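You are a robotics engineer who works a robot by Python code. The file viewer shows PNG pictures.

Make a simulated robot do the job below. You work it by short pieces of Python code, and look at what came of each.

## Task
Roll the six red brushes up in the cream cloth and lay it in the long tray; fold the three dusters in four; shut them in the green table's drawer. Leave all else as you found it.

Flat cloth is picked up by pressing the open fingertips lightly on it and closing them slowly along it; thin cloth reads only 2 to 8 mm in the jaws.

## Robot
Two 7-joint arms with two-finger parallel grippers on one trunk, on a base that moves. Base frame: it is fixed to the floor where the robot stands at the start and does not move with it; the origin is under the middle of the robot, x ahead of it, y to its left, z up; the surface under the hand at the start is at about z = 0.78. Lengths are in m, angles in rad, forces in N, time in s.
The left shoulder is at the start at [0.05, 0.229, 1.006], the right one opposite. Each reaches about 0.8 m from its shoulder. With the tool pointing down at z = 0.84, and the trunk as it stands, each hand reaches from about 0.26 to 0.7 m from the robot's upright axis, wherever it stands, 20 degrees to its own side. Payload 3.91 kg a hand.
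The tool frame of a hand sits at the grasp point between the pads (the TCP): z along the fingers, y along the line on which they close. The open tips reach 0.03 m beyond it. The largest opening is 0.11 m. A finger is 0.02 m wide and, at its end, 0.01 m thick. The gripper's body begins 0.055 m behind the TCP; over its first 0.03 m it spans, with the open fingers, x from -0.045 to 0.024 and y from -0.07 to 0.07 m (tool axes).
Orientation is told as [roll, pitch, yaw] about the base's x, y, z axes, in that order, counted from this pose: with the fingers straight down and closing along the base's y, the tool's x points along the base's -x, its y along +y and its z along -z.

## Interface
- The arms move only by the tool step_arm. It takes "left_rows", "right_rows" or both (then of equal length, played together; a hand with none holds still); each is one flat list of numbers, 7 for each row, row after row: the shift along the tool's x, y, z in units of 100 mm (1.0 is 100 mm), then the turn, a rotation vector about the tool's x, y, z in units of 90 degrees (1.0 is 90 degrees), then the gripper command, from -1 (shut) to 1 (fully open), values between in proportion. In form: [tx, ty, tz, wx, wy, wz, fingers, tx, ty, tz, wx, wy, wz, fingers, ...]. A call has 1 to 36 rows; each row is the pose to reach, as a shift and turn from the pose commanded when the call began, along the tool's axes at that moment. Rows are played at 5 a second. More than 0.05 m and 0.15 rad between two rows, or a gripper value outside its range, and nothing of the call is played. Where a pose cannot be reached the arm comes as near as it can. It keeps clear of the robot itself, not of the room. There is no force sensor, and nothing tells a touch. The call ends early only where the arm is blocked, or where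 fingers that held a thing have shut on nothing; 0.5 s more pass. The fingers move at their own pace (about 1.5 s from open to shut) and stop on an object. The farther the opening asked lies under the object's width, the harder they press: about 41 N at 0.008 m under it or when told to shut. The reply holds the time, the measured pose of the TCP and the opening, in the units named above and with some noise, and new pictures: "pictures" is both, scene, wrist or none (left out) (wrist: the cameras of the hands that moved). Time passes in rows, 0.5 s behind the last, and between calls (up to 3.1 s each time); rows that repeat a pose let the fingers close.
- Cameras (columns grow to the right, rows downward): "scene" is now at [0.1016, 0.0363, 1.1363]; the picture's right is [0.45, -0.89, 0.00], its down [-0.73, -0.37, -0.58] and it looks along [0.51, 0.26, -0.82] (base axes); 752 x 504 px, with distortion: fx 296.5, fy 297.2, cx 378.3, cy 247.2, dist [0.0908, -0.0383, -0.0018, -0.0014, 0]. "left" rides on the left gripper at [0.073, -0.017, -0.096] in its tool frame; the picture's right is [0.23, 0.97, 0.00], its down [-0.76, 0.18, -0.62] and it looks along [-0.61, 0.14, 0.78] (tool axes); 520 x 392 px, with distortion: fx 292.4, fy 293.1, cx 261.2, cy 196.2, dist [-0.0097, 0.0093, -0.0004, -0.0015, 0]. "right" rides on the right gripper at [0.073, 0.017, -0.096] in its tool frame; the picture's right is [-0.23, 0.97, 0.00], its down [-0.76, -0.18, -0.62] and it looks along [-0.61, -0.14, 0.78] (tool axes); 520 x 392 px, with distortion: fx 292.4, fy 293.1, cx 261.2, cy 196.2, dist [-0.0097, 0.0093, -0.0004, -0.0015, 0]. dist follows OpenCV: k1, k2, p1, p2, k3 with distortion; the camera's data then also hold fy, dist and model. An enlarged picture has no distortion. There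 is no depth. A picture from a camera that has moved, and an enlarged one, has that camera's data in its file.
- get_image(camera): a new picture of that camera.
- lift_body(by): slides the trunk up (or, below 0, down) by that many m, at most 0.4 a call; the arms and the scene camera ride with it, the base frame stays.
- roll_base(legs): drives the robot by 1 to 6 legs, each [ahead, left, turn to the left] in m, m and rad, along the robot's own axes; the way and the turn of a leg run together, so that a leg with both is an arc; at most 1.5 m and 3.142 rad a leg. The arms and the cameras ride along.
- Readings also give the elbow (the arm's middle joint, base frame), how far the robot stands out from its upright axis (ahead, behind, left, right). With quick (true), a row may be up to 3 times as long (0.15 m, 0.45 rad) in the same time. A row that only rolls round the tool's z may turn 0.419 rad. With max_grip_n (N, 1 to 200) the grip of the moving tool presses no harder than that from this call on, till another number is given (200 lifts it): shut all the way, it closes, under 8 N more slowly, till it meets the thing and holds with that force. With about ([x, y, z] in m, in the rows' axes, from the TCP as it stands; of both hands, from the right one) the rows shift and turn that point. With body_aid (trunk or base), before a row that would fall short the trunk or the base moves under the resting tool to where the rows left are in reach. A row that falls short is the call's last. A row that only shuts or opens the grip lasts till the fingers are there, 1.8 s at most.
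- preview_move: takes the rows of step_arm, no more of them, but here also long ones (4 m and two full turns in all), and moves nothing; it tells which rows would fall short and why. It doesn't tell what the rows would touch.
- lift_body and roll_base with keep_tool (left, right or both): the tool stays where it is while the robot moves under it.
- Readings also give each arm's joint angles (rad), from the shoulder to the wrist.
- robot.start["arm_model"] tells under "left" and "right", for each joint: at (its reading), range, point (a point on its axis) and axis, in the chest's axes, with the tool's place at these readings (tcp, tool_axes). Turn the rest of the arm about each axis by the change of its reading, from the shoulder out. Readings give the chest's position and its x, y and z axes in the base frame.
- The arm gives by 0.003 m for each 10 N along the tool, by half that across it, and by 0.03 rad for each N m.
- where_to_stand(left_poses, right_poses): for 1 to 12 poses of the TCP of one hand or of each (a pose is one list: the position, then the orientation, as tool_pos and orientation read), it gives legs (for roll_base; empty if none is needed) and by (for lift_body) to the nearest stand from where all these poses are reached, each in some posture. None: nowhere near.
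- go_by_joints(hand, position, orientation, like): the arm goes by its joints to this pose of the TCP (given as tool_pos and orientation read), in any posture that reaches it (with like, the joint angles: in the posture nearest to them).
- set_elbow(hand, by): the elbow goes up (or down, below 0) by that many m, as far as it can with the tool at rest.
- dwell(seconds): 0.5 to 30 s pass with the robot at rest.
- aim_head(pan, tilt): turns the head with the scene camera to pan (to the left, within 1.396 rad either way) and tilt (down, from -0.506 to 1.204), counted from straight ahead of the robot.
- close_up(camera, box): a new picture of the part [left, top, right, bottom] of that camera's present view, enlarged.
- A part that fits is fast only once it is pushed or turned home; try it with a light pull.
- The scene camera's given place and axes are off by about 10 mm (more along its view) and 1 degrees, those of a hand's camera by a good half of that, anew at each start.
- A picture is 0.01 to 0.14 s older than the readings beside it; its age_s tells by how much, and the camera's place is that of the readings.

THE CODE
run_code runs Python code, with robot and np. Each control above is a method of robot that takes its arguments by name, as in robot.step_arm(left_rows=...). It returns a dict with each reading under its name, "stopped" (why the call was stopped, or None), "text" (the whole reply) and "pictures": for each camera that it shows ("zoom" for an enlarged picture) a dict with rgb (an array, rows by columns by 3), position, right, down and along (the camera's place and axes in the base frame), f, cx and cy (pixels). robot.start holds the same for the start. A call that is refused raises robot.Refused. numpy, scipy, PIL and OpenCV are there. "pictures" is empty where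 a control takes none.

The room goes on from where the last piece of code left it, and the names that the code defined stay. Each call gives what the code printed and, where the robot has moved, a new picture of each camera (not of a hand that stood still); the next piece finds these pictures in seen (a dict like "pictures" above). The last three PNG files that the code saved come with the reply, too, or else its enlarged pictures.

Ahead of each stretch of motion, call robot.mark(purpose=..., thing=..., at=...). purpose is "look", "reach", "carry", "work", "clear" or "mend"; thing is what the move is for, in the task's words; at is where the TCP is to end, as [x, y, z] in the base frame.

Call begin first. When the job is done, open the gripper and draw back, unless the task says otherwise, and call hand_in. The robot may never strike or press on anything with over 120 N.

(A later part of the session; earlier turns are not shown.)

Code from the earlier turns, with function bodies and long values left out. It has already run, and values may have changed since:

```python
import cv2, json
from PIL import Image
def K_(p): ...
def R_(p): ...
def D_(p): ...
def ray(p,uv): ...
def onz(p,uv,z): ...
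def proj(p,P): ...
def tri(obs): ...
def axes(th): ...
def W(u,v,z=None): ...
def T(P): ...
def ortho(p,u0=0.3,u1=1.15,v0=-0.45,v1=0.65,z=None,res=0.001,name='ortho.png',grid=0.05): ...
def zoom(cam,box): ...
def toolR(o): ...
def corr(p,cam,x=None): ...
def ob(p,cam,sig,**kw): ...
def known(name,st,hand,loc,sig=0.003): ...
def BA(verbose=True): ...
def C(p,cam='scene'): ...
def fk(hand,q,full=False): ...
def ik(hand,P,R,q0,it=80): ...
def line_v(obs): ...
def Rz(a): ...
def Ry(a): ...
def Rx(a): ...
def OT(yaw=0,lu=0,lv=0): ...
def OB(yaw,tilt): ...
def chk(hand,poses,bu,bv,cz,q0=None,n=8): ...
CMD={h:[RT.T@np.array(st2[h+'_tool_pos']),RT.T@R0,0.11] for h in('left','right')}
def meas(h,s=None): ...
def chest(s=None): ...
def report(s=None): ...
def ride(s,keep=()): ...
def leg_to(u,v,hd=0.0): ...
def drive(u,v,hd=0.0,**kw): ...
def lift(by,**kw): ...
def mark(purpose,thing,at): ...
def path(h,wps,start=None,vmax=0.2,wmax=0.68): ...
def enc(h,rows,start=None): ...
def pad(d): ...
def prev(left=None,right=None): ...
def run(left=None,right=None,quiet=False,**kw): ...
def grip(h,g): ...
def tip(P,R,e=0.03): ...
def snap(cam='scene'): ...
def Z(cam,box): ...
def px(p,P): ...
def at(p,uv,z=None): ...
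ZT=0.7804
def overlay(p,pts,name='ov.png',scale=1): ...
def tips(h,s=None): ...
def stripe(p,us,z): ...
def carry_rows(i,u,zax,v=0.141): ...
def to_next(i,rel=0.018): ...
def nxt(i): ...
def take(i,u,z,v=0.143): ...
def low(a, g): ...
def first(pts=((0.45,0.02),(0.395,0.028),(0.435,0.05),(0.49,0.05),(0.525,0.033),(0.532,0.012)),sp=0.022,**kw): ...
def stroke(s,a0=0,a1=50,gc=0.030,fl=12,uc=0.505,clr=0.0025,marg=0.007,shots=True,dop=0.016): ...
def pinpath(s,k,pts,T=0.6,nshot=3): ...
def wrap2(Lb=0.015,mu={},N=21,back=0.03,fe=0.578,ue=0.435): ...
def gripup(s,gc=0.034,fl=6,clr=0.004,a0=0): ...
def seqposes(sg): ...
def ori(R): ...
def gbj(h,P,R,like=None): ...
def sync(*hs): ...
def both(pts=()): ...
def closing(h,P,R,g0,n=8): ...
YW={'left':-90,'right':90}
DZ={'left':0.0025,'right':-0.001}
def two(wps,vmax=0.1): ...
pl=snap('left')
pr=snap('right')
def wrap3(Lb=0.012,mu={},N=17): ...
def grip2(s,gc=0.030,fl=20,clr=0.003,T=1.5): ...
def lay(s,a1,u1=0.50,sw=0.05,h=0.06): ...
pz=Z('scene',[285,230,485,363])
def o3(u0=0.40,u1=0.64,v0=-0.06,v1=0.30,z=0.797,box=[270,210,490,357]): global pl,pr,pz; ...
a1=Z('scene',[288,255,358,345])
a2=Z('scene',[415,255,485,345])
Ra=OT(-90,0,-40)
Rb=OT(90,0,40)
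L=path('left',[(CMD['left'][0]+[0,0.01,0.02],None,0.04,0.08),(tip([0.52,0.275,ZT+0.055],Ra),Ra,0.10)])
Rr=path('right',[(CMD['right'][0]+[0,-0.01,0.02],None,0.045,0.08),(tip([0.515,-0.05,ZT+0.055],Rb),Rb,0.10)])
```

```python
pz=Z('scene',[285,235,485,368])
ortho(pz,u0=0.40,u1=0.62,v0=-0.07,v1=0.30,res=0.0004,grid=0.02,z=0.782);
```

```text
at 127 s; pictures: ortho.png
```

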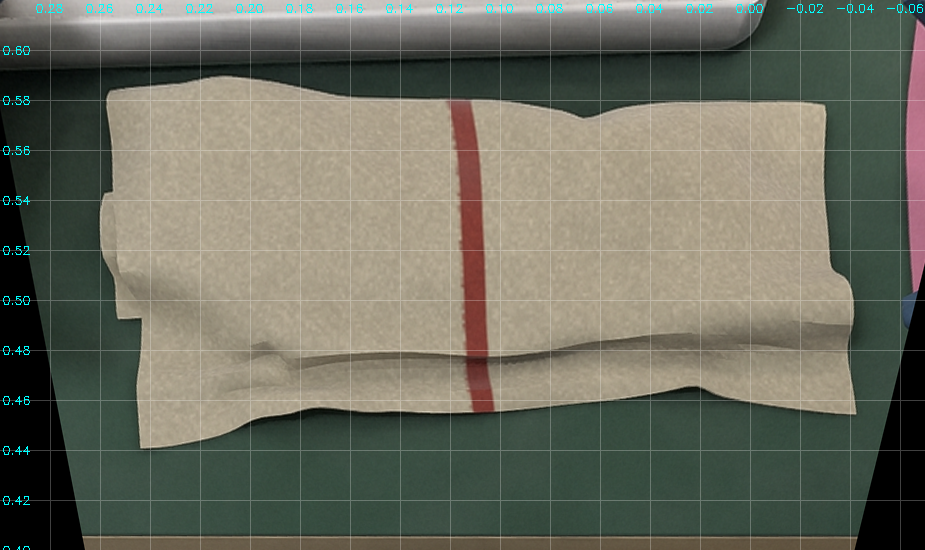

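```python
sync()
def tp(h,u,v,hh,lu=0,lv=0,yaw=None):
    R=OT(YW[h] if yaw is None else yaw,lu,lv); return tip([u,v,ZT+DZ[h]+hh],R),R
def wp(h,u,v,hh,g,sp=None,lu=0,lv=0,yaw=None):
    P,R=tp(h,u,v,hh,lu,lv,yaw); return (P,R,g) if sp is None else (P,R,g,sp)
L=path('left',[wp('left',0.463,0.22,0.035,0.031,0.15),wp('left',0.4625,0.215,0.008,0.031,0.06),wp('left',0.4625,0.215,-0.003,0.031,0.025)])
Rr=path('right',[wp('right',0.470,-0.016,0.035,0.027,0.15),wp('right',0.471,-0.013,0.008,0.027,0.06),wp('right',0.471,-0.013,-0.0035,0.027,0.025)])
mark('mend','cream cloth',L[-1][0]); run(L,Rr)
```

```text
left tcp [0.466  0.2141 0.8202] tip [0.4674 0.214  0.7902] err mm [ 3.5 -0.9 10.3] deg [-0.2 -2.6  0.3] w 0.0541 q [ 1.33  0.62 -1.63  2.06  1.26 -1.48 -0.11]
right tcp [ 0.4743 -0.014   0.8146] tip [ 0.4754 -0.0138  0.7846] err mm [ 3.3 -1.   8.7] deg [ 0.4 -2.1 -0.6] w 0.053 q [ 1.3   0.72 -1.6   2.06  1.25 -1.47 -0.2 ]
chest [0.0977 0.1153 1.1047] t 129.4
at 130 s; pictures: scene, right, left
```

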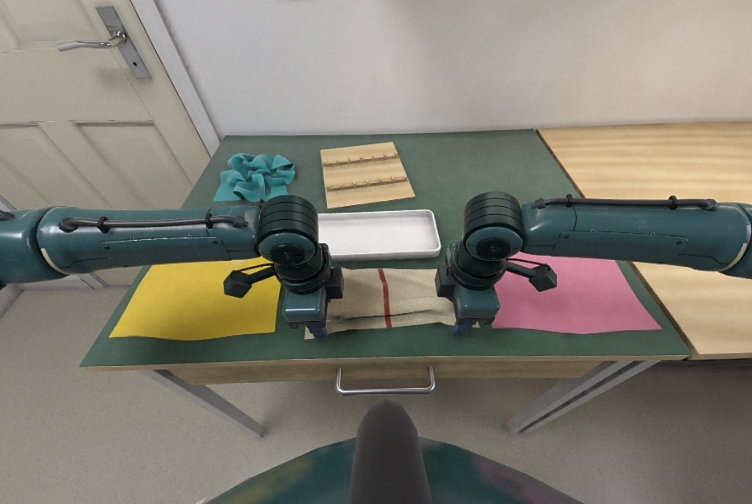

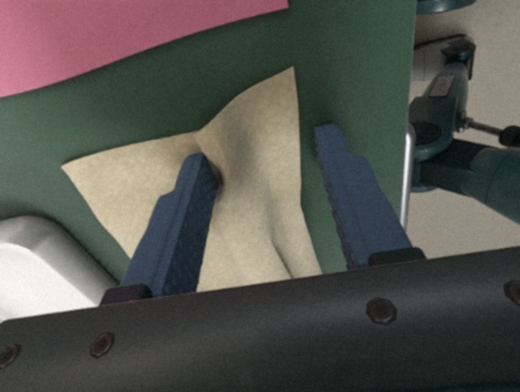

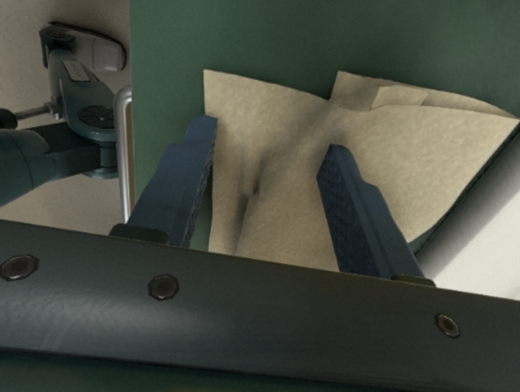

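```python
L=path('left',[wp('left',0.4625,0.215,0.02,0.031,0.06)]); Rr=path('right',[wp('right',0.471,-0.013,0.02,0.027,0.06)])
L+=[L[-1]]*2; Rr+=[Rr[-1]]*2
mark('mend','cream cloth',L[-1][0]); run(L,Rr,max_grip_n=30)
```

```text
left tcp [0.462  0.2145 0.8326] tip [0.4621 0.2147 0.8026] err mm [-0.5 -0.5 -0.3] deg [ 0.2 -0.1 -0.1] w 0.0326 q [ 1.35  0.62 -1.6   2.06  1.33 -1.52 -0.12]
right tcp [ 0.4709 -0.0135  0.8303] tip [ 0.471  -0.0134  0.8003] err mm [-0.1 -0.5  0.9] deg [ 0.1 -0.2 -0.2] w 0.0265 q [ 1.32  0.72 -1.58  2.07  1.32 -1.51 -0.21]
chest [0.0992 0.1157 1.1044] t 131.2
at 131 s; pictures: scene, right, left
```

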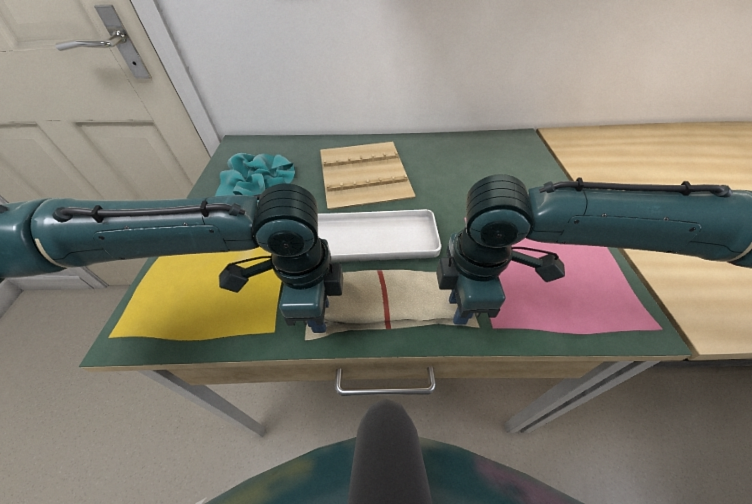

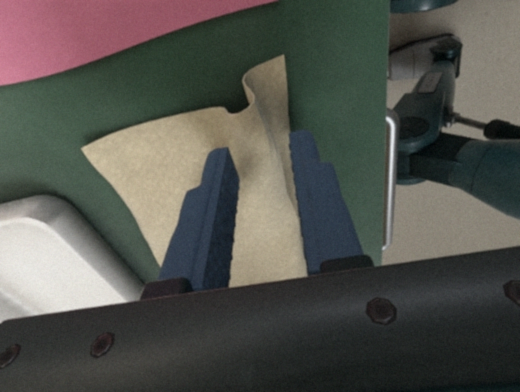

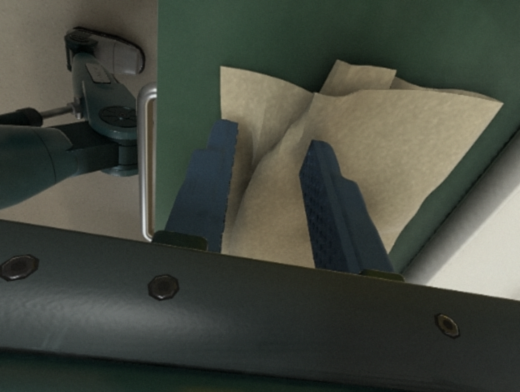

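```python
def o3(u0=0.40,u1=0.64,v0=-0.06,v1=0.30,z=0.797,box=[270,210,490,357],res=0.0008,grid=0.04):
    global pl,pr,pz
    pl=snap('left'); pr=snap('right'); pz=Z('scene',box)
    ims=[ortho(p,u0=u0,u1=u1,v0=v0,v1=v1,res=res,grid=grid,z=z,name=None) for p in (pl,pz,pr)]
    Image.fromarray(np.hstack(ims)).save('o3.png')
pl=snap('left'); pr=snap('right'); pz=Z('scene',[285,235,485,368])
ims=[ortho(pl,u0=0.41,u1=0.60,v0=0.12,v1=0.29,res=0.0003,grid=0.02,z=0.782,name=None),ortho(pr,u0=0.41,u1=0.60,v0=-0.07,v1=0.10,res=0.0003,grid=0.02,z=0.782,name=None)]
Image.fromarray(np.hstack(ims)).save('o2.png'); Image.fromarray(pz['rgb']).save('z.png')
```

```text
at 131 s; pictures: o2.png, z.png
```

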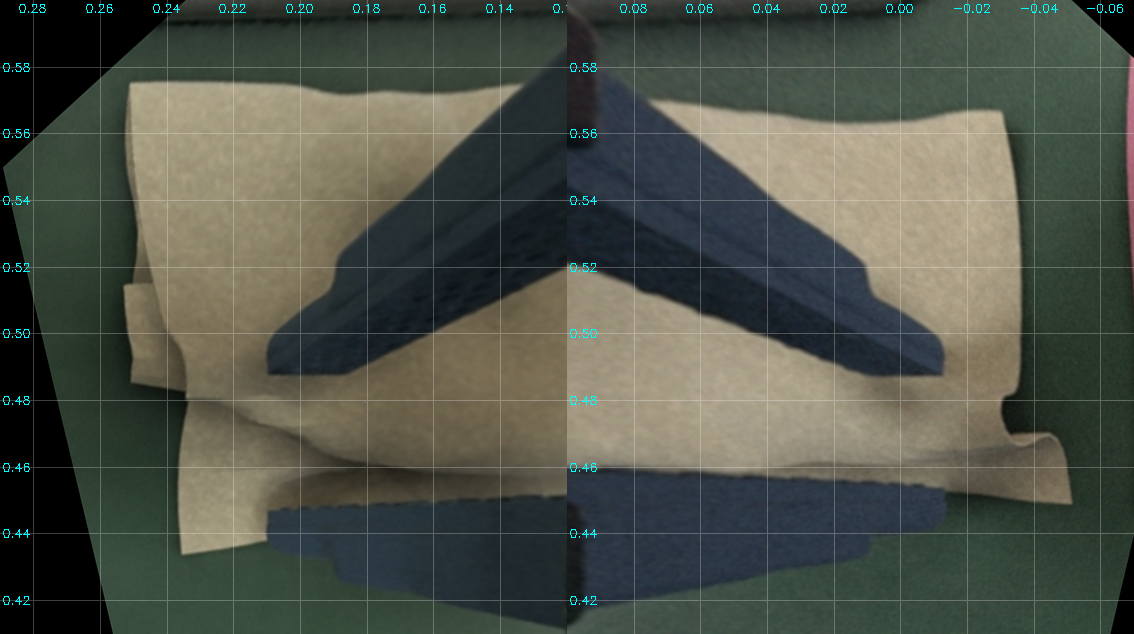

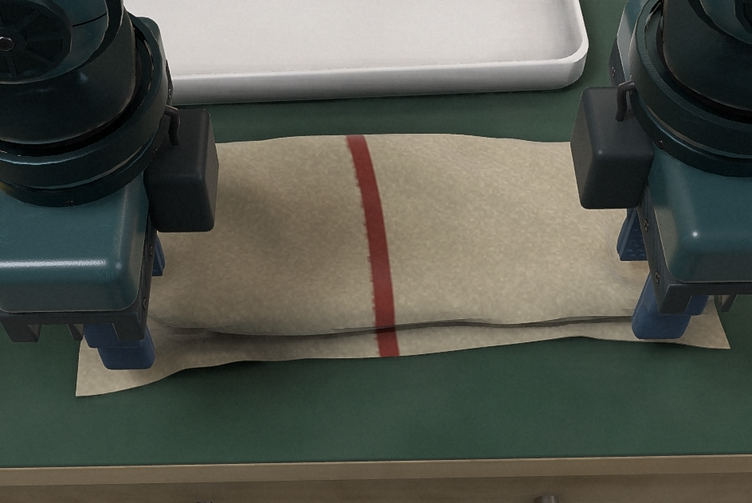

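```python
L=path('left',[wp('left',0.454,0.217,0.008,0.032,0.05),wp('left',0.454,0.217,-0.003,0.032,0.025)])
Rr=path('right',[wp('right',0.4625,-0.02,0.008,0.0265,0.05),wp('right',0.4625,-0.02,-0.0035,0.0265,0.025)])
mark('mend','cream cloth',L[-1][0]); run(L,Rr)
def pinch_rows(h,shift=(0,0,0),n=6):
    P,R,g=CMD[h]; sh=np.array(shift,float)
    return [(P+sh*(i+1)/n,R,g*(1-(i+1)/n)) for i in range(n)]+[(P+sh,R,0.0)]*2
if all(abs(meas(h)[0][2]-CMD[h][0][2])<0.006 for h in CMD):
    run(pinch_rows('left',(0.008,0,0)),pinch_rows('right',(0.008,0,0)))
```

```text
left tcp [0.4533 0.2162 0.813 ] tip [0.4534 0.2163 0.783 ] err mm [-0.7 -0.8  3.1] deg [ 0.1 -0.3 -0.1] w 0.0303 q [ 1.32  0.63 -1.65  2.07  1.28 -1.48 -0.1 ]
right tcp [ 0.4622 -0.0204  0.8102] tip [ 0.4625 -0.0203  0.7802] err mm [-0.3 -0.4  4.3] deg [ 0.1 -0.6 -0.2] w 0.0265 q [ 1.3   0.74 -1.63  2.09  1.27 -1.46 -0.2 ]
chest [0.0981 0.1155 1.1041] t 132.5
left tcp [0.4606 0.2163 0.8133] tip [0.4606 0.2163 0.7833] err mm [-1.4 -0.7  3.4] deg [ 0.   0.1 -0.3] w 0.0027 q [ 1.32  0.62 -1.64  2.04  1.3  -1.47 -0.14]
right tcp [ 0.4686 -0.02    0.811 ] tip [ 0.4685 -0.0199  0.781 ] err mm [-1.9 -0.   5.1] deg [0.1 0.2 0.1] w 0.0037 q [ 1.3   0.73 -1.62  2.05  1.29 -1.46 -0.23]
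chest [0.0977 0.1155 1.1041] t 134.9
at 135 s; pictures: scene, right, left
```

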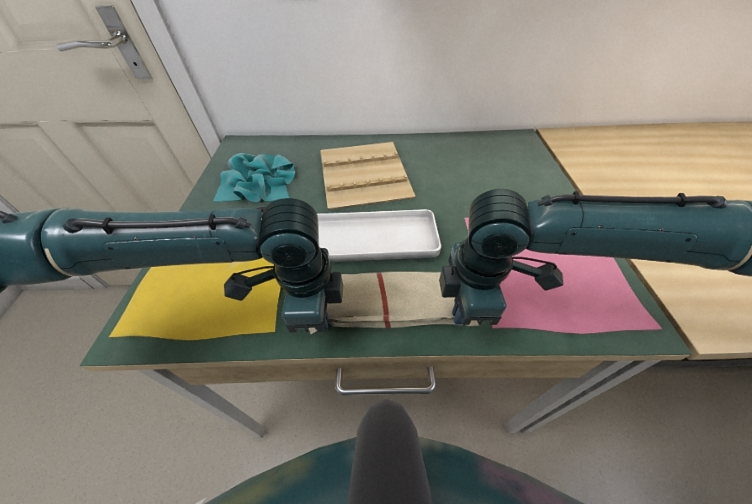

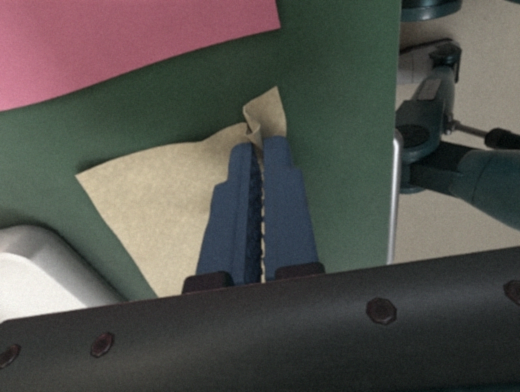

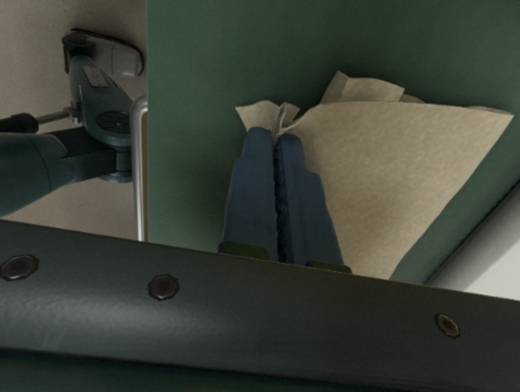

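```python
def arc2(pts,vs,du=(0,0)):
    o={}
    for h,v,d in zip(('left','right'),vs,du):
        v0=CMD[h][0][1]; n=len(pts)
        o[h]=path(h,[wp(h,p[0]+d,v0+(v-v0)*(i+1)/n,p[1],p[3],p[4],p[2]) for i,p in enumerate(pts)])
    return o
o=arc2([(0.47,0.025,0,0,0.05),(0.495,0.075,-3,0,0.08),(0.55,0.108,-8,0,0.1),(0.615,0.10,-12,0,0.1)],(0.229,-0.008),(0,0))
mark('mend','cream cloth',o['left'][-1][0]); run(**o)
pz=Z('scene',[285,215,485,348])
```

```text
left tcp [0.6204 0.2282 0.9116] tip [0.6142 0.2281 0.8822] err mm [-0.9 -0.8 -0.6] deg [-0.1 -0.2 -0.2] w 0.0024 q [ 1.51  0.38 -1.48  1.22  1.65 -1.74 -0.71]
right tcp [ 0.6209 -0.0087  0.9095] tip [ 0.6147 -0.0087  0.8801] err mm [-0.4 -0.7  0.8] deg [-0.  -0.1 -0.1] w 0.0024 q [ 1.5   0.4  -1.48  1.23  1.65 -1.75 -0.73]
chest [0.099  0.1154 1.1039] t 138.2
at 138 s; pictures: scene, right, left, 171_zoom.png
```

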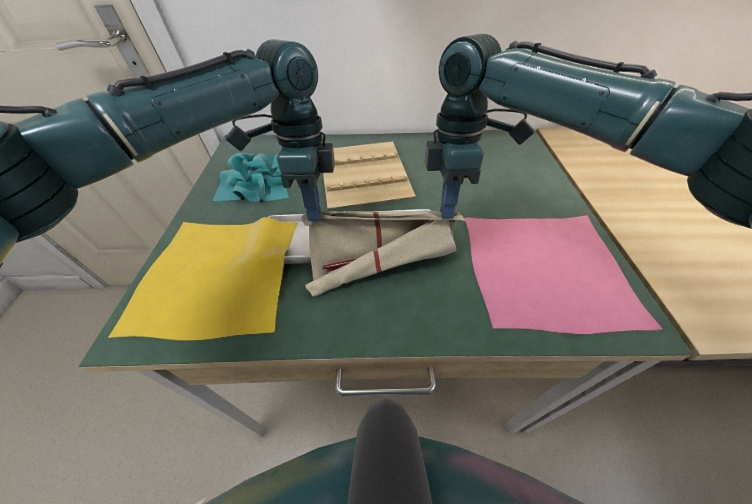

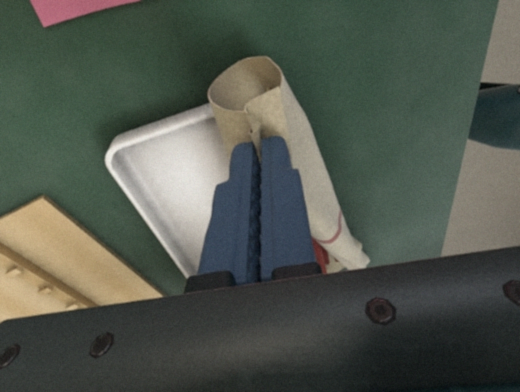

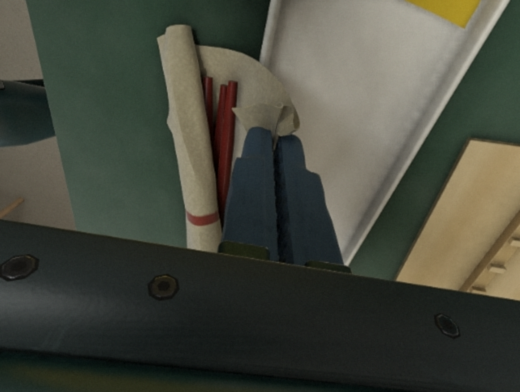

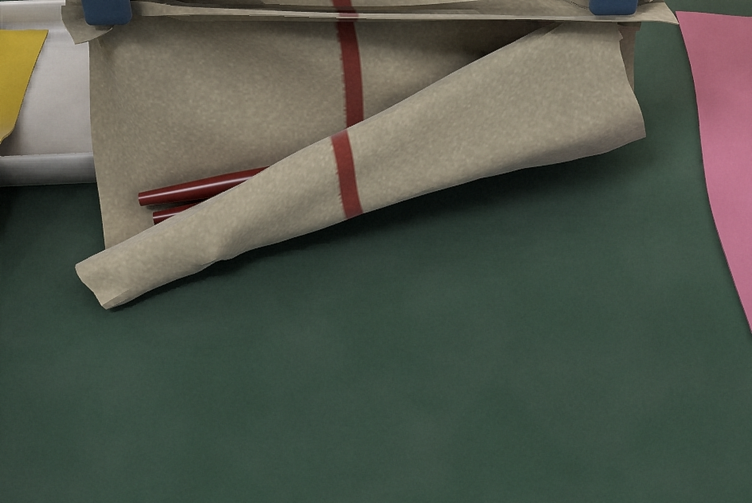

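```python
zr_=Z('right',[170,40,350,176]); zl_=Z('left',[140,10,360,176]); pz=Z('scene',[295,190,475,310])
```

```text
at 138 s; pictures: 173_zoom.png, 174_zoom.png, 175_zoom.png
```

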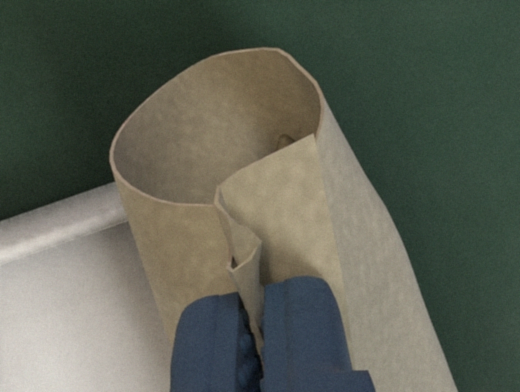

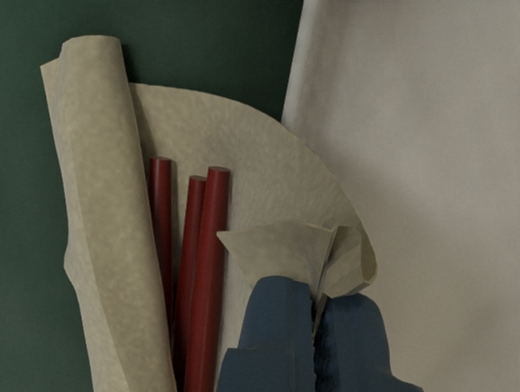

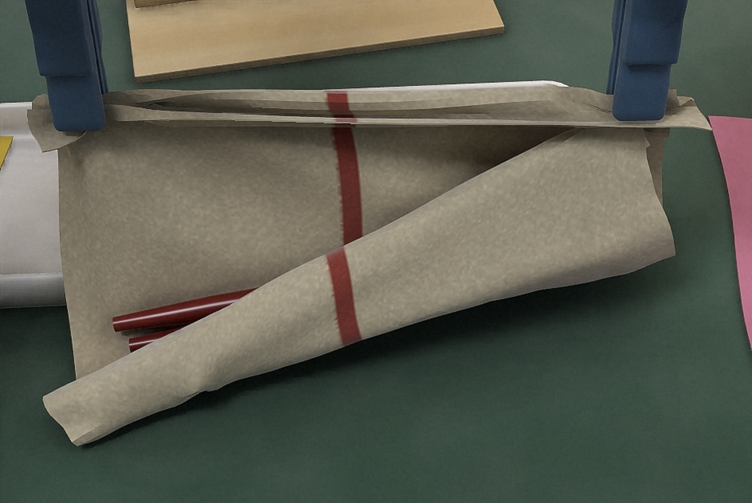

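```python
print('left brush ends',T(tri([(zl_,(219,170)),(pz,(115,324))])[0]),T(tri([(zl_,(160,160)),(pz,(131,346))])[0]))
print('right loop',at(zr_,(200,70),0.79),at(zr_,(275,50),0.80))
L=path('left',[wp('left',0.575,0.226,0.105,0,('t',1.0),-8),wp('left',0.56,0.226,0.10,0,('t',0.8),-6),wp('left',0.58,0.226,0.088,0,('t',0.6),-8),wp('left',0.612,0.228,0.066,0,('t',0.8),-12)])
Rr=path('right',[wp('right',0.55,-0.006,0.105,0,('t',1.0),-5),wp('right',0.515,-0.005,0.098,0,('t',0.8),0),wp('right',0.53,-0.005,0.076,0,('t',0.6),-4),wp('right',0.575,-0.006,0.052,0,('t',0.8),-10)])
mark('mend','cream cloth',Rr[-1][0]); run(L,Rr)
pz=Z('scene',[295,200,475,320])
```

```text
left brush ends [0.5725 0.2226 0.7965] [0.5562 0.2171 0.7983]
right loop [ 0.6042 -0.0301  0.79  ] [ 0.5873 -0.0317  0.8   ]
left tcp [0.6169 0.227  0.8775] tip [0.6107 0.2271 0.8481] err mm [-1.3 -1.  -0.7] deg [ 0.1 -0.1 -0.3] w 0.0024 q [ 1.46  0.38 -1.51  1.23  1.62 -1.69 -0.72]
right tcp [ 0.5796 -0.0064  0.8606] tip [ 0.5746 -0.0062  0.831 ] err mm [-0.6 -0.4 -0.3] deg [ 0.3 -0.3 -0.2] w 0.0024 q [ 1.41  0.5  -1.51  1.48  1.58 -1.63 -0.59]
chest [0.099  0.1153 1.1035] t 142.1
at 142 s; pictures: scene, right, left, 177_zoom.png
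```

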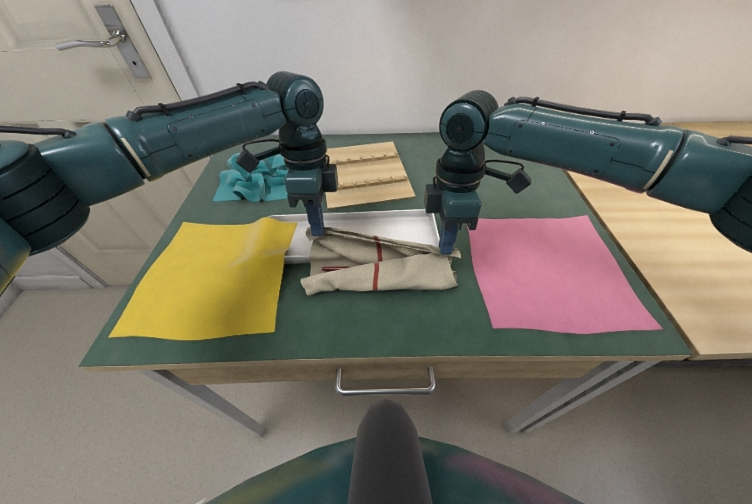

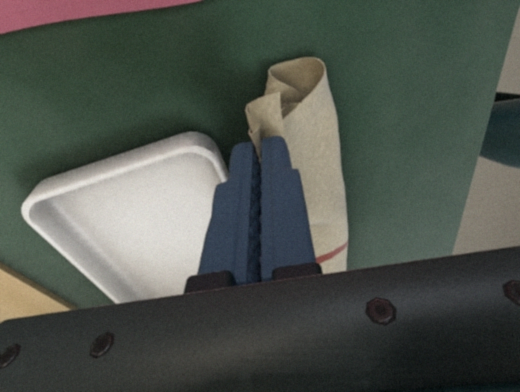

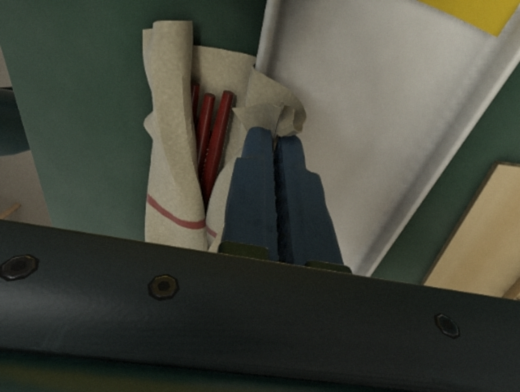

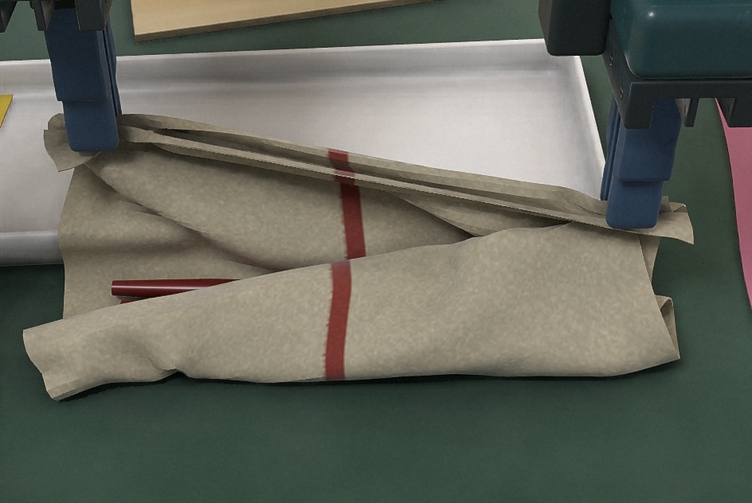

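```python
Rr=path('right',[wp('right',0.576,-0.006,0.052,0.03,('t',0.8),-10),wp('right',0.575,-0.015,0.095,0.036,('t',0.8),-5)])
mark('mend','cream cloth',Rr[-1][0]); run(right=Rr)
pz=Z('scene',[295,200,475,320]); zr_=Z('right',[170,20,390,186]); zl_=Z('left',[120,0,340,166])
```

```text
left tcp [0.6173 0.2281 0.8772] tip [0.6111 0.2282 0.8478] err mm [-1.   0.1 -1. ] deg [ 0.2 -0.1 -0.3] w 0.0024 q [ 1.46  0.38 -1.51  1.23  1.62 -1.69 -0.72]
right tcp [ 0.5779 -0.0151  0.9044] tip [ 0.5752 -0.0152  0.8745] err mm [ 0.3 -0.1  0.1] deg [-0.1  0.2 -0.2] w 0.036 q [ 1.49  0.56 -1.5   1.59  1.58 -1.65 -0.54]
chest [0.0992 0.1154 1.1036] t 144.5
at 144 s; pictures: scene, right, 180_zoom.png, 181_zoom.png, 182_zoom.png
```

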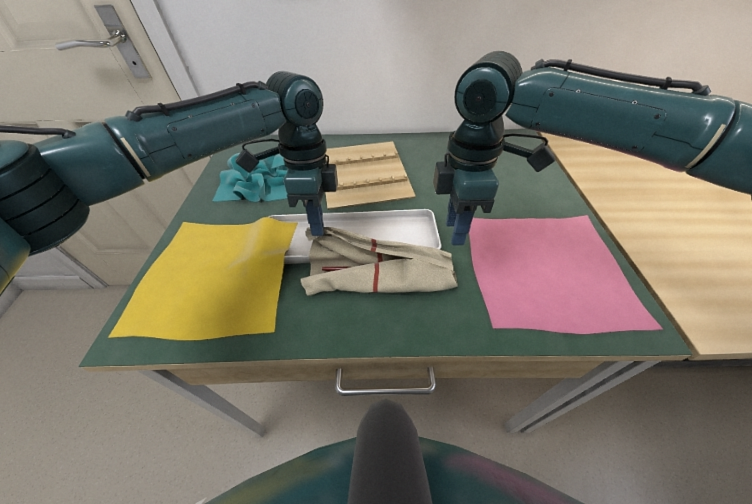

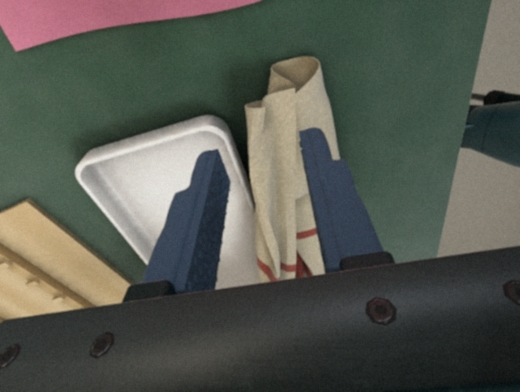

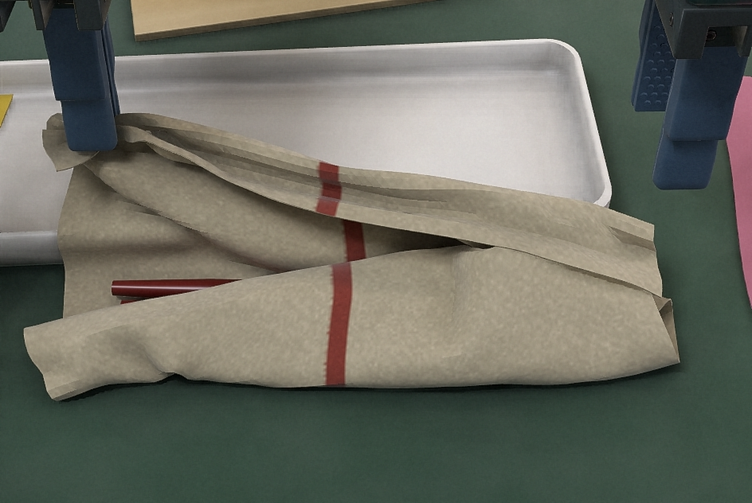

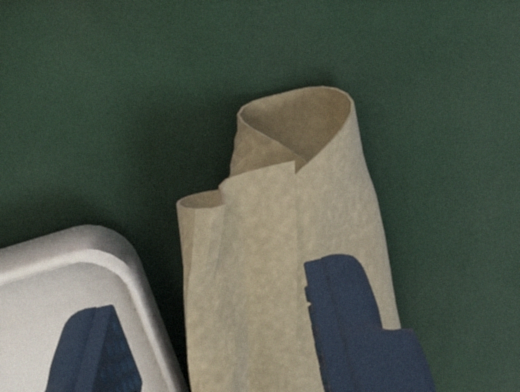

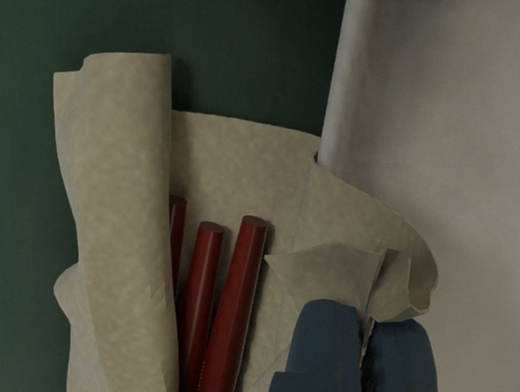

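```python
L=path('left',[wp('left',0.64,0.232,0.085,0,0.06,-6),wp('left',0.672,0.236,0.07,0,0.05,0)])
mark('mend','cream cloth',L[-1][0]); run(L)
pz=Z('scene',[295,190,475,310]); zr_=Z('right',[130,20,430,320])
```

```text
left tcp [0.6715 0.2356 0.8827] tip [0.6715 0.2356 0.8527] err mm [-0.5 -0.4 -0.2] deg [ 0.   0.2 -0.3] w 0.0024 q [ 1.49  0.36 -1.54  1.14  1.5  -1.55 -0.79]
right tcp [ 0.5778 -0.0152  0.9044] tip [ 0.5751 -0.0152  0.8745] err mm [ 0.2 -0.2  0.1] deg [-0.1  0.2 -0.2] w 0.036 q [ 1.5   0.56 -1.5   1.59  1.58 -1.66 -0.54]
chest [0.0995 0.1156 1.1028] t 146.1
at 146 s; pictures: scene, left, 185_zoom.png, 186_zoom.png
```

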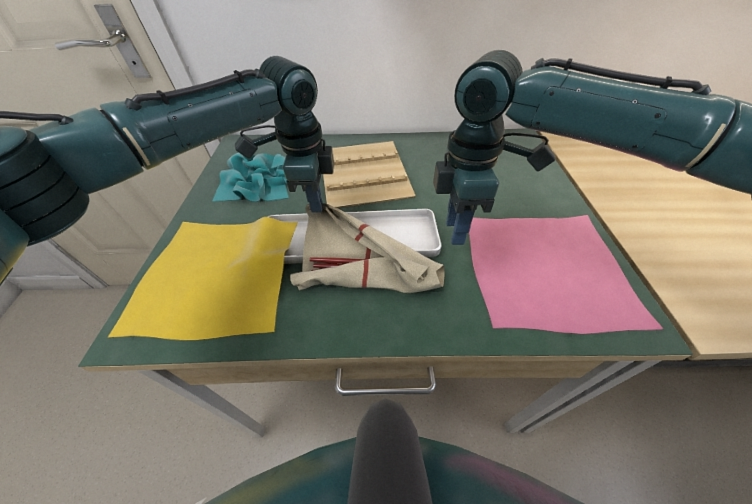

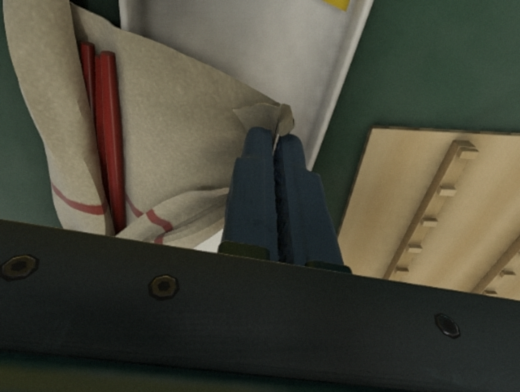

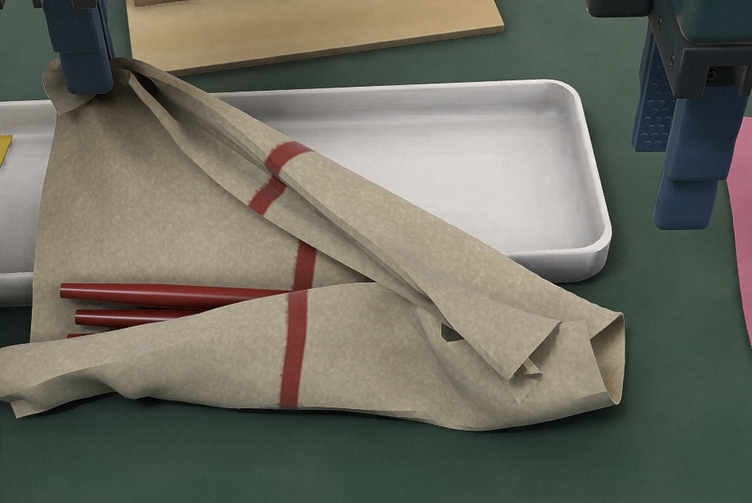

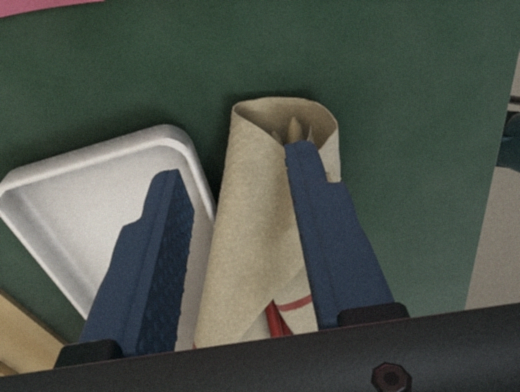

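```python
pz=Z('scene',[385,245,455,300]); zr_=Z('right',[240,60,340,135])
```

```text
at 146 s; pictures: 188_zoom.png, 189_zoom.png
```

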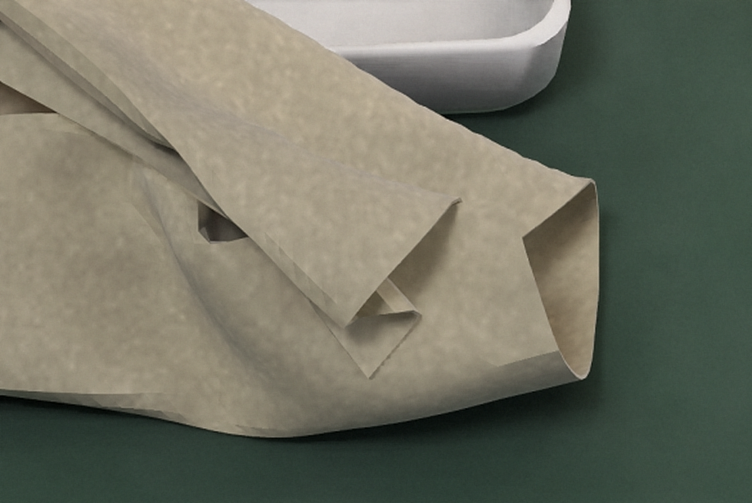

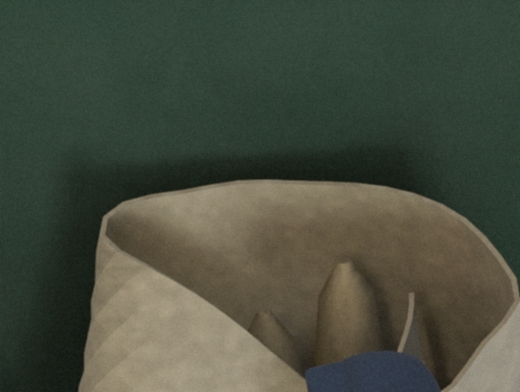

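```python
pr=snap('right'); pl=snap('left')
for n,a_,b_ in (('front fold',(595,182),(107,218)),('back fold',(585,378),(519,290))): print(n,T(tri([(pz,a_),(zr_,b_)])[0]),tri([(pz,a_),(zr_,b_)])[1])
print('tip',at(zr_,(345,263),0.79),at(zr_,(263,312),0.79),'hem end',at(zr_,(411,294),0.795))
for n,uv in (('cross',(525,238)),('A',(460,200)),('C',(370,378)),('B',(345,328))): print(n,at(pz,uv,0.815))
pz=Z('scene',[280,195,470,320])
ortho(pz,u0=0.46,u1=0.74,v0=-0.05,v1=0.32,res=0.0004,grid=0.02,z=0.797);
```

```text
front fold [ 0.5696 -0.0077  0.7922] [0.004288979478078125, 0.004288979478078136]
back fold [0.5153 0.008  0.8066] [0.00038371420403532065, 0.0003837142040354055]
tip [0.5353 0.0048 0.79  ] [0.5481 0.009  0.79  ] hem end [0.5274 0.0097 0.795 ]
cross [0.5425 0.0169 0.815 ]
A [0.552  0.0283 0.815 ]
C [0.5111 0.0502 0.815 ]
B [0.5224 0.0537 0.815 ]
at 146 s; pictures: ortho.png
```

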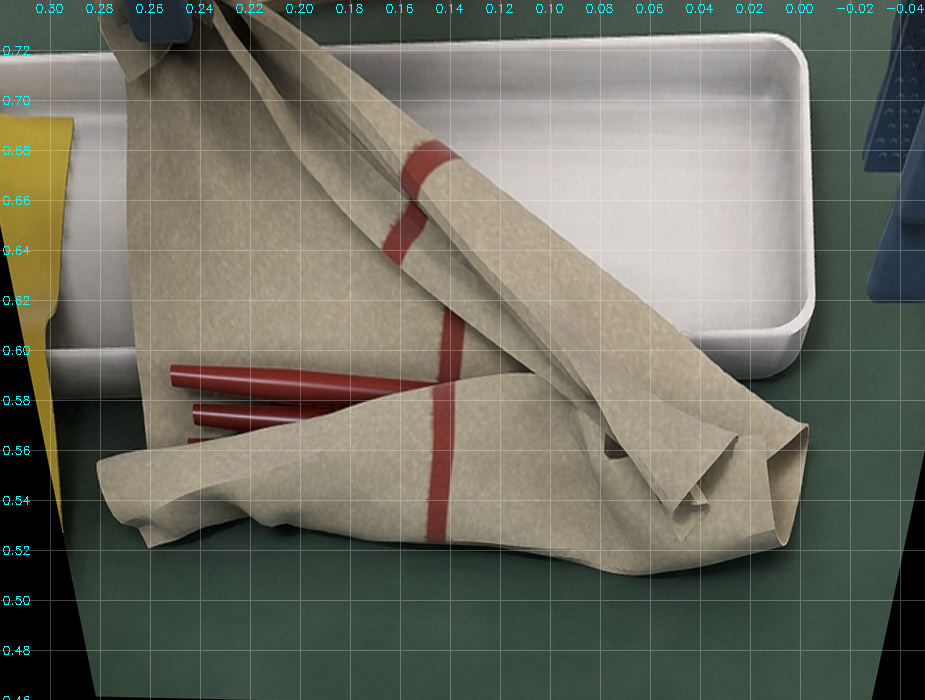

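```python
Rr=path('right',[wp('right',0.52,0.05,0.06,0.03,0.1),wp('right',0.511,0.072,0.035,0.03,0.06),wp('right',0.511,0.072,0.012,0.03,0.04)])
mark('mend','cream cloth',Rr[-1][0]); run(right=Rr)
pz=Z('scene',[345,235,465,315]); zr_=Z('right',[150,0,410,196])
```

```text
left tcp [0.6712 0.2355 0.8828] tip [0.6711 0.2355 0.8528] err mm [-0.8 -0.5 -0.1] deg [ 0.   0.2 -0.3] w 0.0024 q [ 1.49  0.36 -1.54  1.14  1.5  -1.55 -0.79]
right tcp [0.5109 0.0718 0.8216] tip [0.5109 0.0719 0.7916] err mm [-0.1 -0.2  0.2] deg [ 0.1  0.1 -0.2] w 0.0303 q [ 1.36  0.4  -1.61  1.77  1.35 -1.49 -0.19]
chest [0.0993 0.1156 1.1031] t 148.9
at 149 s; pictures: scene, right, 194_zoom.png, 195_zoom.png
```

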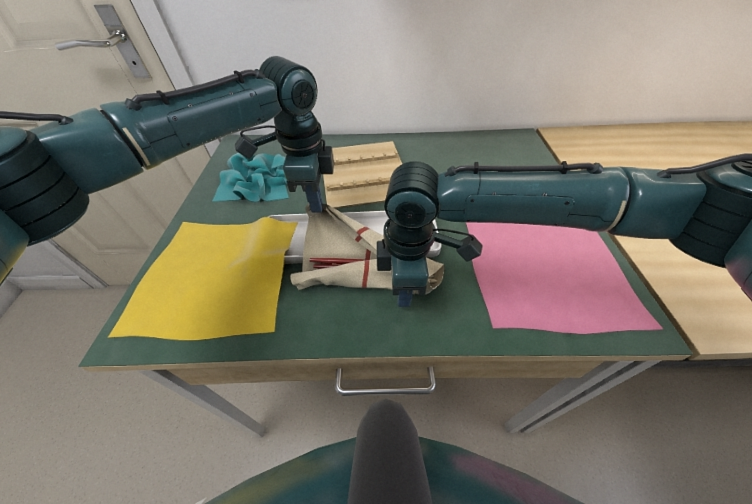

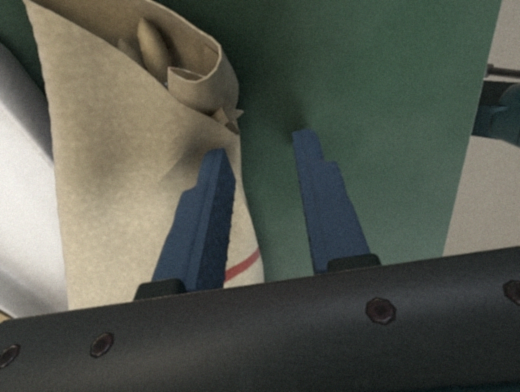

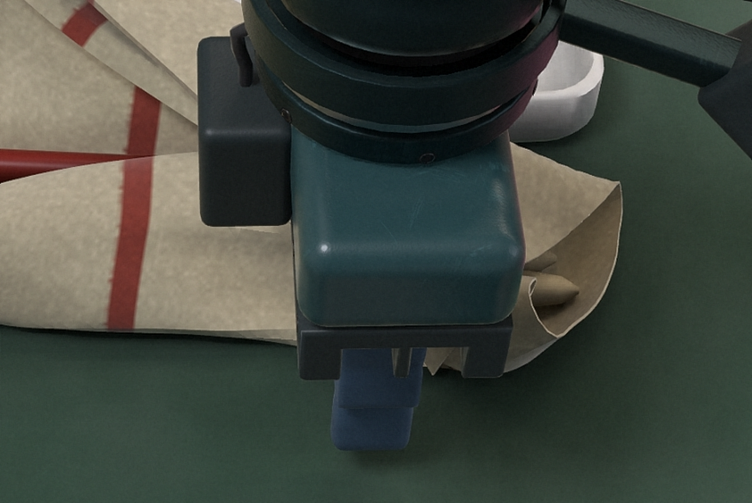

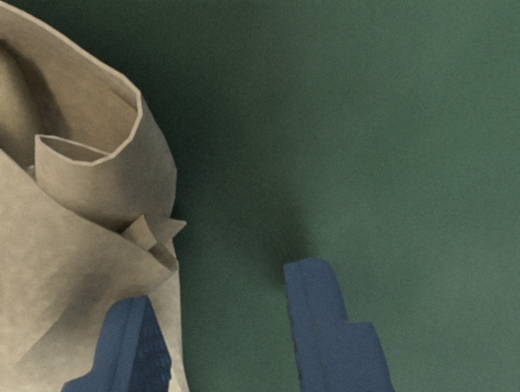

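```python
Rr=path('right',[wp('right',0.513,0.065,0.045,0.03,0.06),wp('right',0.525,0.01,0.065,0.036,0.08,0,12)])
mark('mend','cream cloth',Rr[-1][0]); run(right=Rr)
pz=Z('scene',[365,235,465,310]); zr_=Z('right',[150,0,410,196])
```

```text
left tcp [0.6714 0.2357 0.8827] tip [0.6713 0.2357 0.8527] err mm [-0.6 -0.3 -0.2] deg [ 0.   0.2 -0.1] w 0.0024 q [ 1.49  0.36 -1.54  1.14  1.5  -1.55 -0.79]
right tcp [0.5248 0.0029 0.8736] tip [0.5249 0.0092 0.8443] err mm [-0.2 -0.9 -0.1] deg [ 0.3 -0.2  0. ] w 0.036 q [ 1.35  0.73 -1.45  1.91  1.49 -1.4  -0.41]
chest [0.0994 0.1157 1.1031] t 150.9
at 151 s; pictures: scene, right, 198_zoom.png, 199_zoom.png
```

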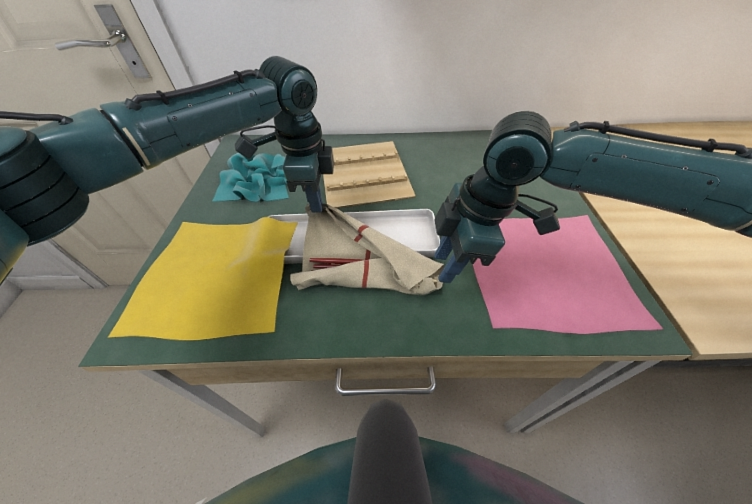

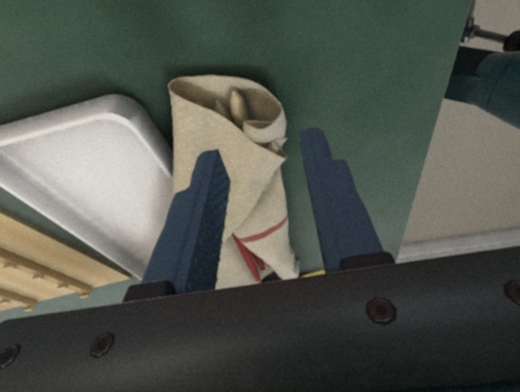

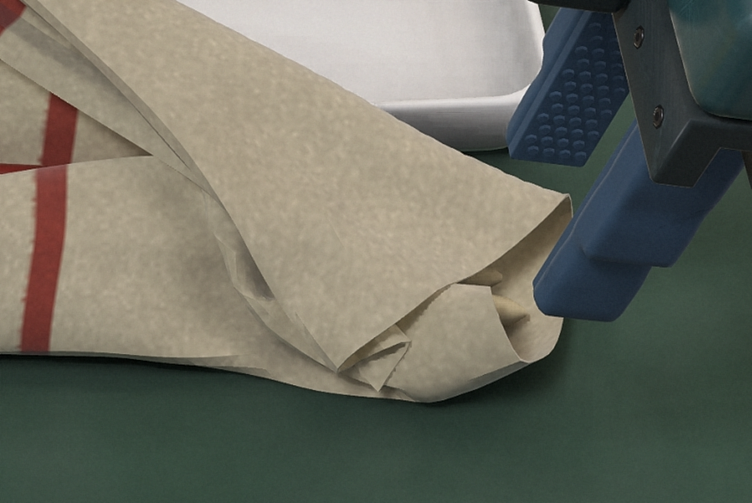

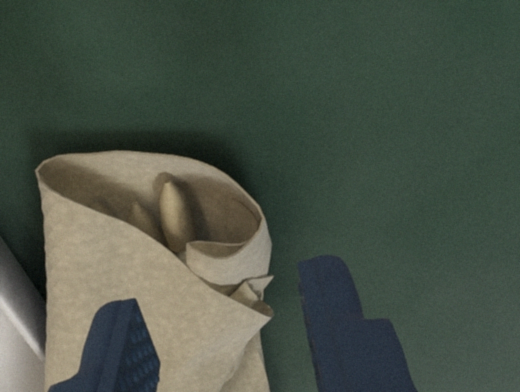

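```python
Rr=path('right',[wp('right',0.548,0.008,0.04,0.05,0.06),wp('right',0.548,0.012,0.010,0.05,0.04),wp('right',0.548,0.012,-0.001,0.05,0.025)])
mark('mend','cream cloth',Rr[-1][0]); run(right=Rr)
L=path('left',[wp('left',0.68,0.25,0.10,0,0.04,0)])
run(L)
pz=Z('scene',[290,180,480,310]); zr_=Z('right',[130,40,410,250])
```

```text
!! clock: 153.3
left_tool_pos: [0.6013, 0.3801, 0.8827]
left_orientation: [-0.003, 0.0, -1.347]
left_grip_width: 0.0024
left_joint angles: [1.492, 0.358, -1.538, 1.143, 1.504, -1.548, -0.787]
left_elbow: [0.3379, 0.5229, 1.0821]
right_tool_pos: [0.5324, 0.1338, 0.8154]
right_orientation: [-0.01, -0.007, 1.796]
right_grip_width: 0.0503
right_joint angles: [1.34, 0.55, -1.588, 1.721, 1.347, -1.454, -0.386]
right_elbow: [0.464, -0.159, 1.041]
right joints allow a turn about the tool's z of: [3.491, -2.618]
trunk travel left (down, up): [-0.325, 0.178]
robot x, y, heading: [0.074, 0.1343, 0.225]
stands out: [0.63, 0.3, 0.38, 0.43]
chest position: [0.0708, 0.1349, 1.1042]
chest axes: [[0.9747, 0.2233, 0.0002], [-0.2233, 0.9747, 0.0001], [-0.0002, -0.0001, 1.0]]
head pan, tilt: [-0.002, 0.852]
stopped in row 9 (right hand): the arm was blocked; the commanded pose is now the measured one
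Traceback (most recent call last):
  File "code77", line 3, in <module>
    mark('mend','cream cloth',Rr[-1][0]); run(right=Rr)
                                          ~~~^^^^^^^^^^
  File "code14", line 73, in run
    raise RuntimeError('stopped')
RuntimeError: stopped
at 154 s; pictures: scene, right
```

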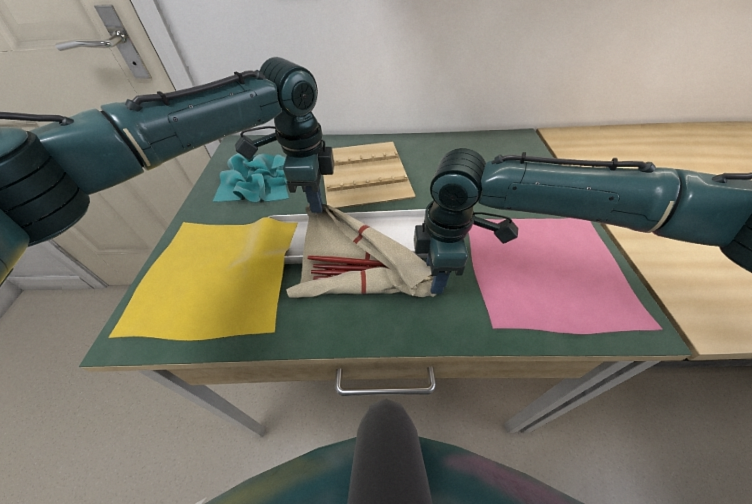

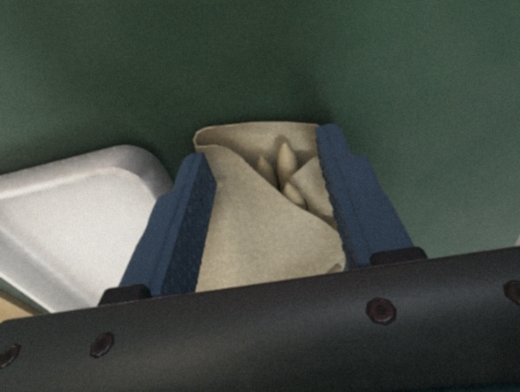

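```python
CMD['right'][2]=0.05
pz=Z('scene',[280,225,460,315]); zr_=Z('right',[170,100,370,251]); zl_=Z('left',[0,0,300,260])
```

```text
at 154 s; pictures: 203_zoom.png, 204_zoom.png, 205_zoom.png
```

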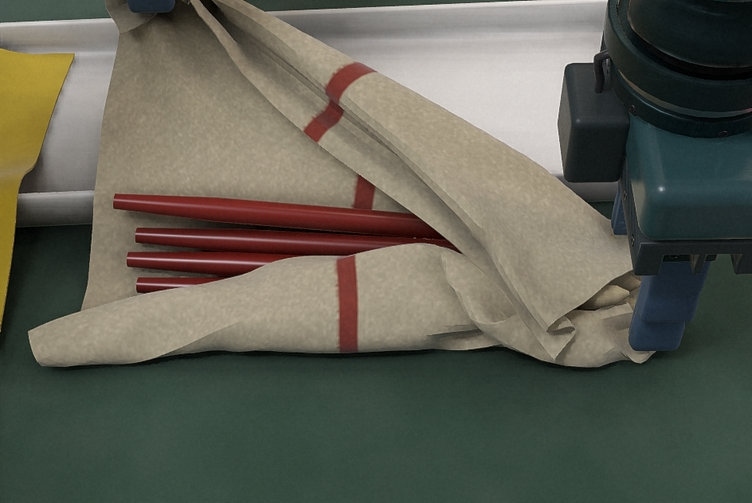

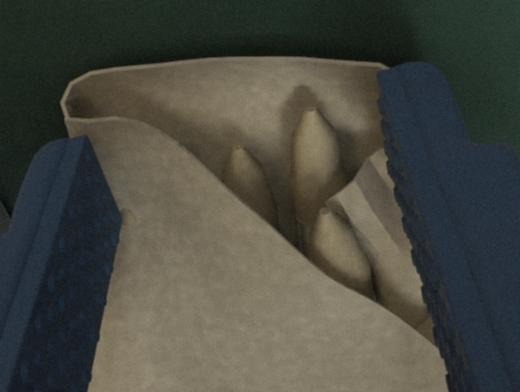

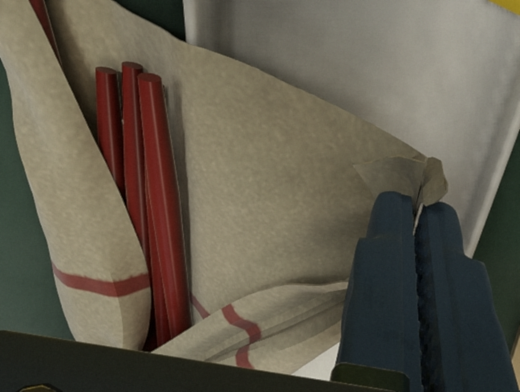

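```python
P,R,g=CMD['right']
L=path('left',[(CMD['left'][0],None,0,('t',0.2)),wp('left',0.68,0.25,0.10,0,0.04,0)])
mark('mend','cream cloth',L[-1][0]); run(L,[(P-[0,0,0.002],R,g)])
pz=Z('scene',[280,185,470,312]); zr_=Z('right',[150,100,390,281])
```

```text
left tcp [0.679  0.2502 0.9128] tip [0.6789 0.2502 0.8828] err mm [-1.   0.2 -0.1] deg [ 0.   0.2 -0.1] w 0.0024 q [ 1.54  0.37 -1.51  1.12  1.52 -1.6  -0.83]
right tcp [0.5488 0.011  0.8135] tip [0.5491 0.0112 0.7835] err mm [0.  0.  0.1] deg [0.  0.1 0. ] w 0.0503 q [ 1.34  0.55 -1.59  1.72  1.35 -1.45 -0.39]
chest [0.0994 0.1157 1.1042] t 155.6
at 156 s; pictures: scene, left, 207_zoom.png, 208_zoom.png
```

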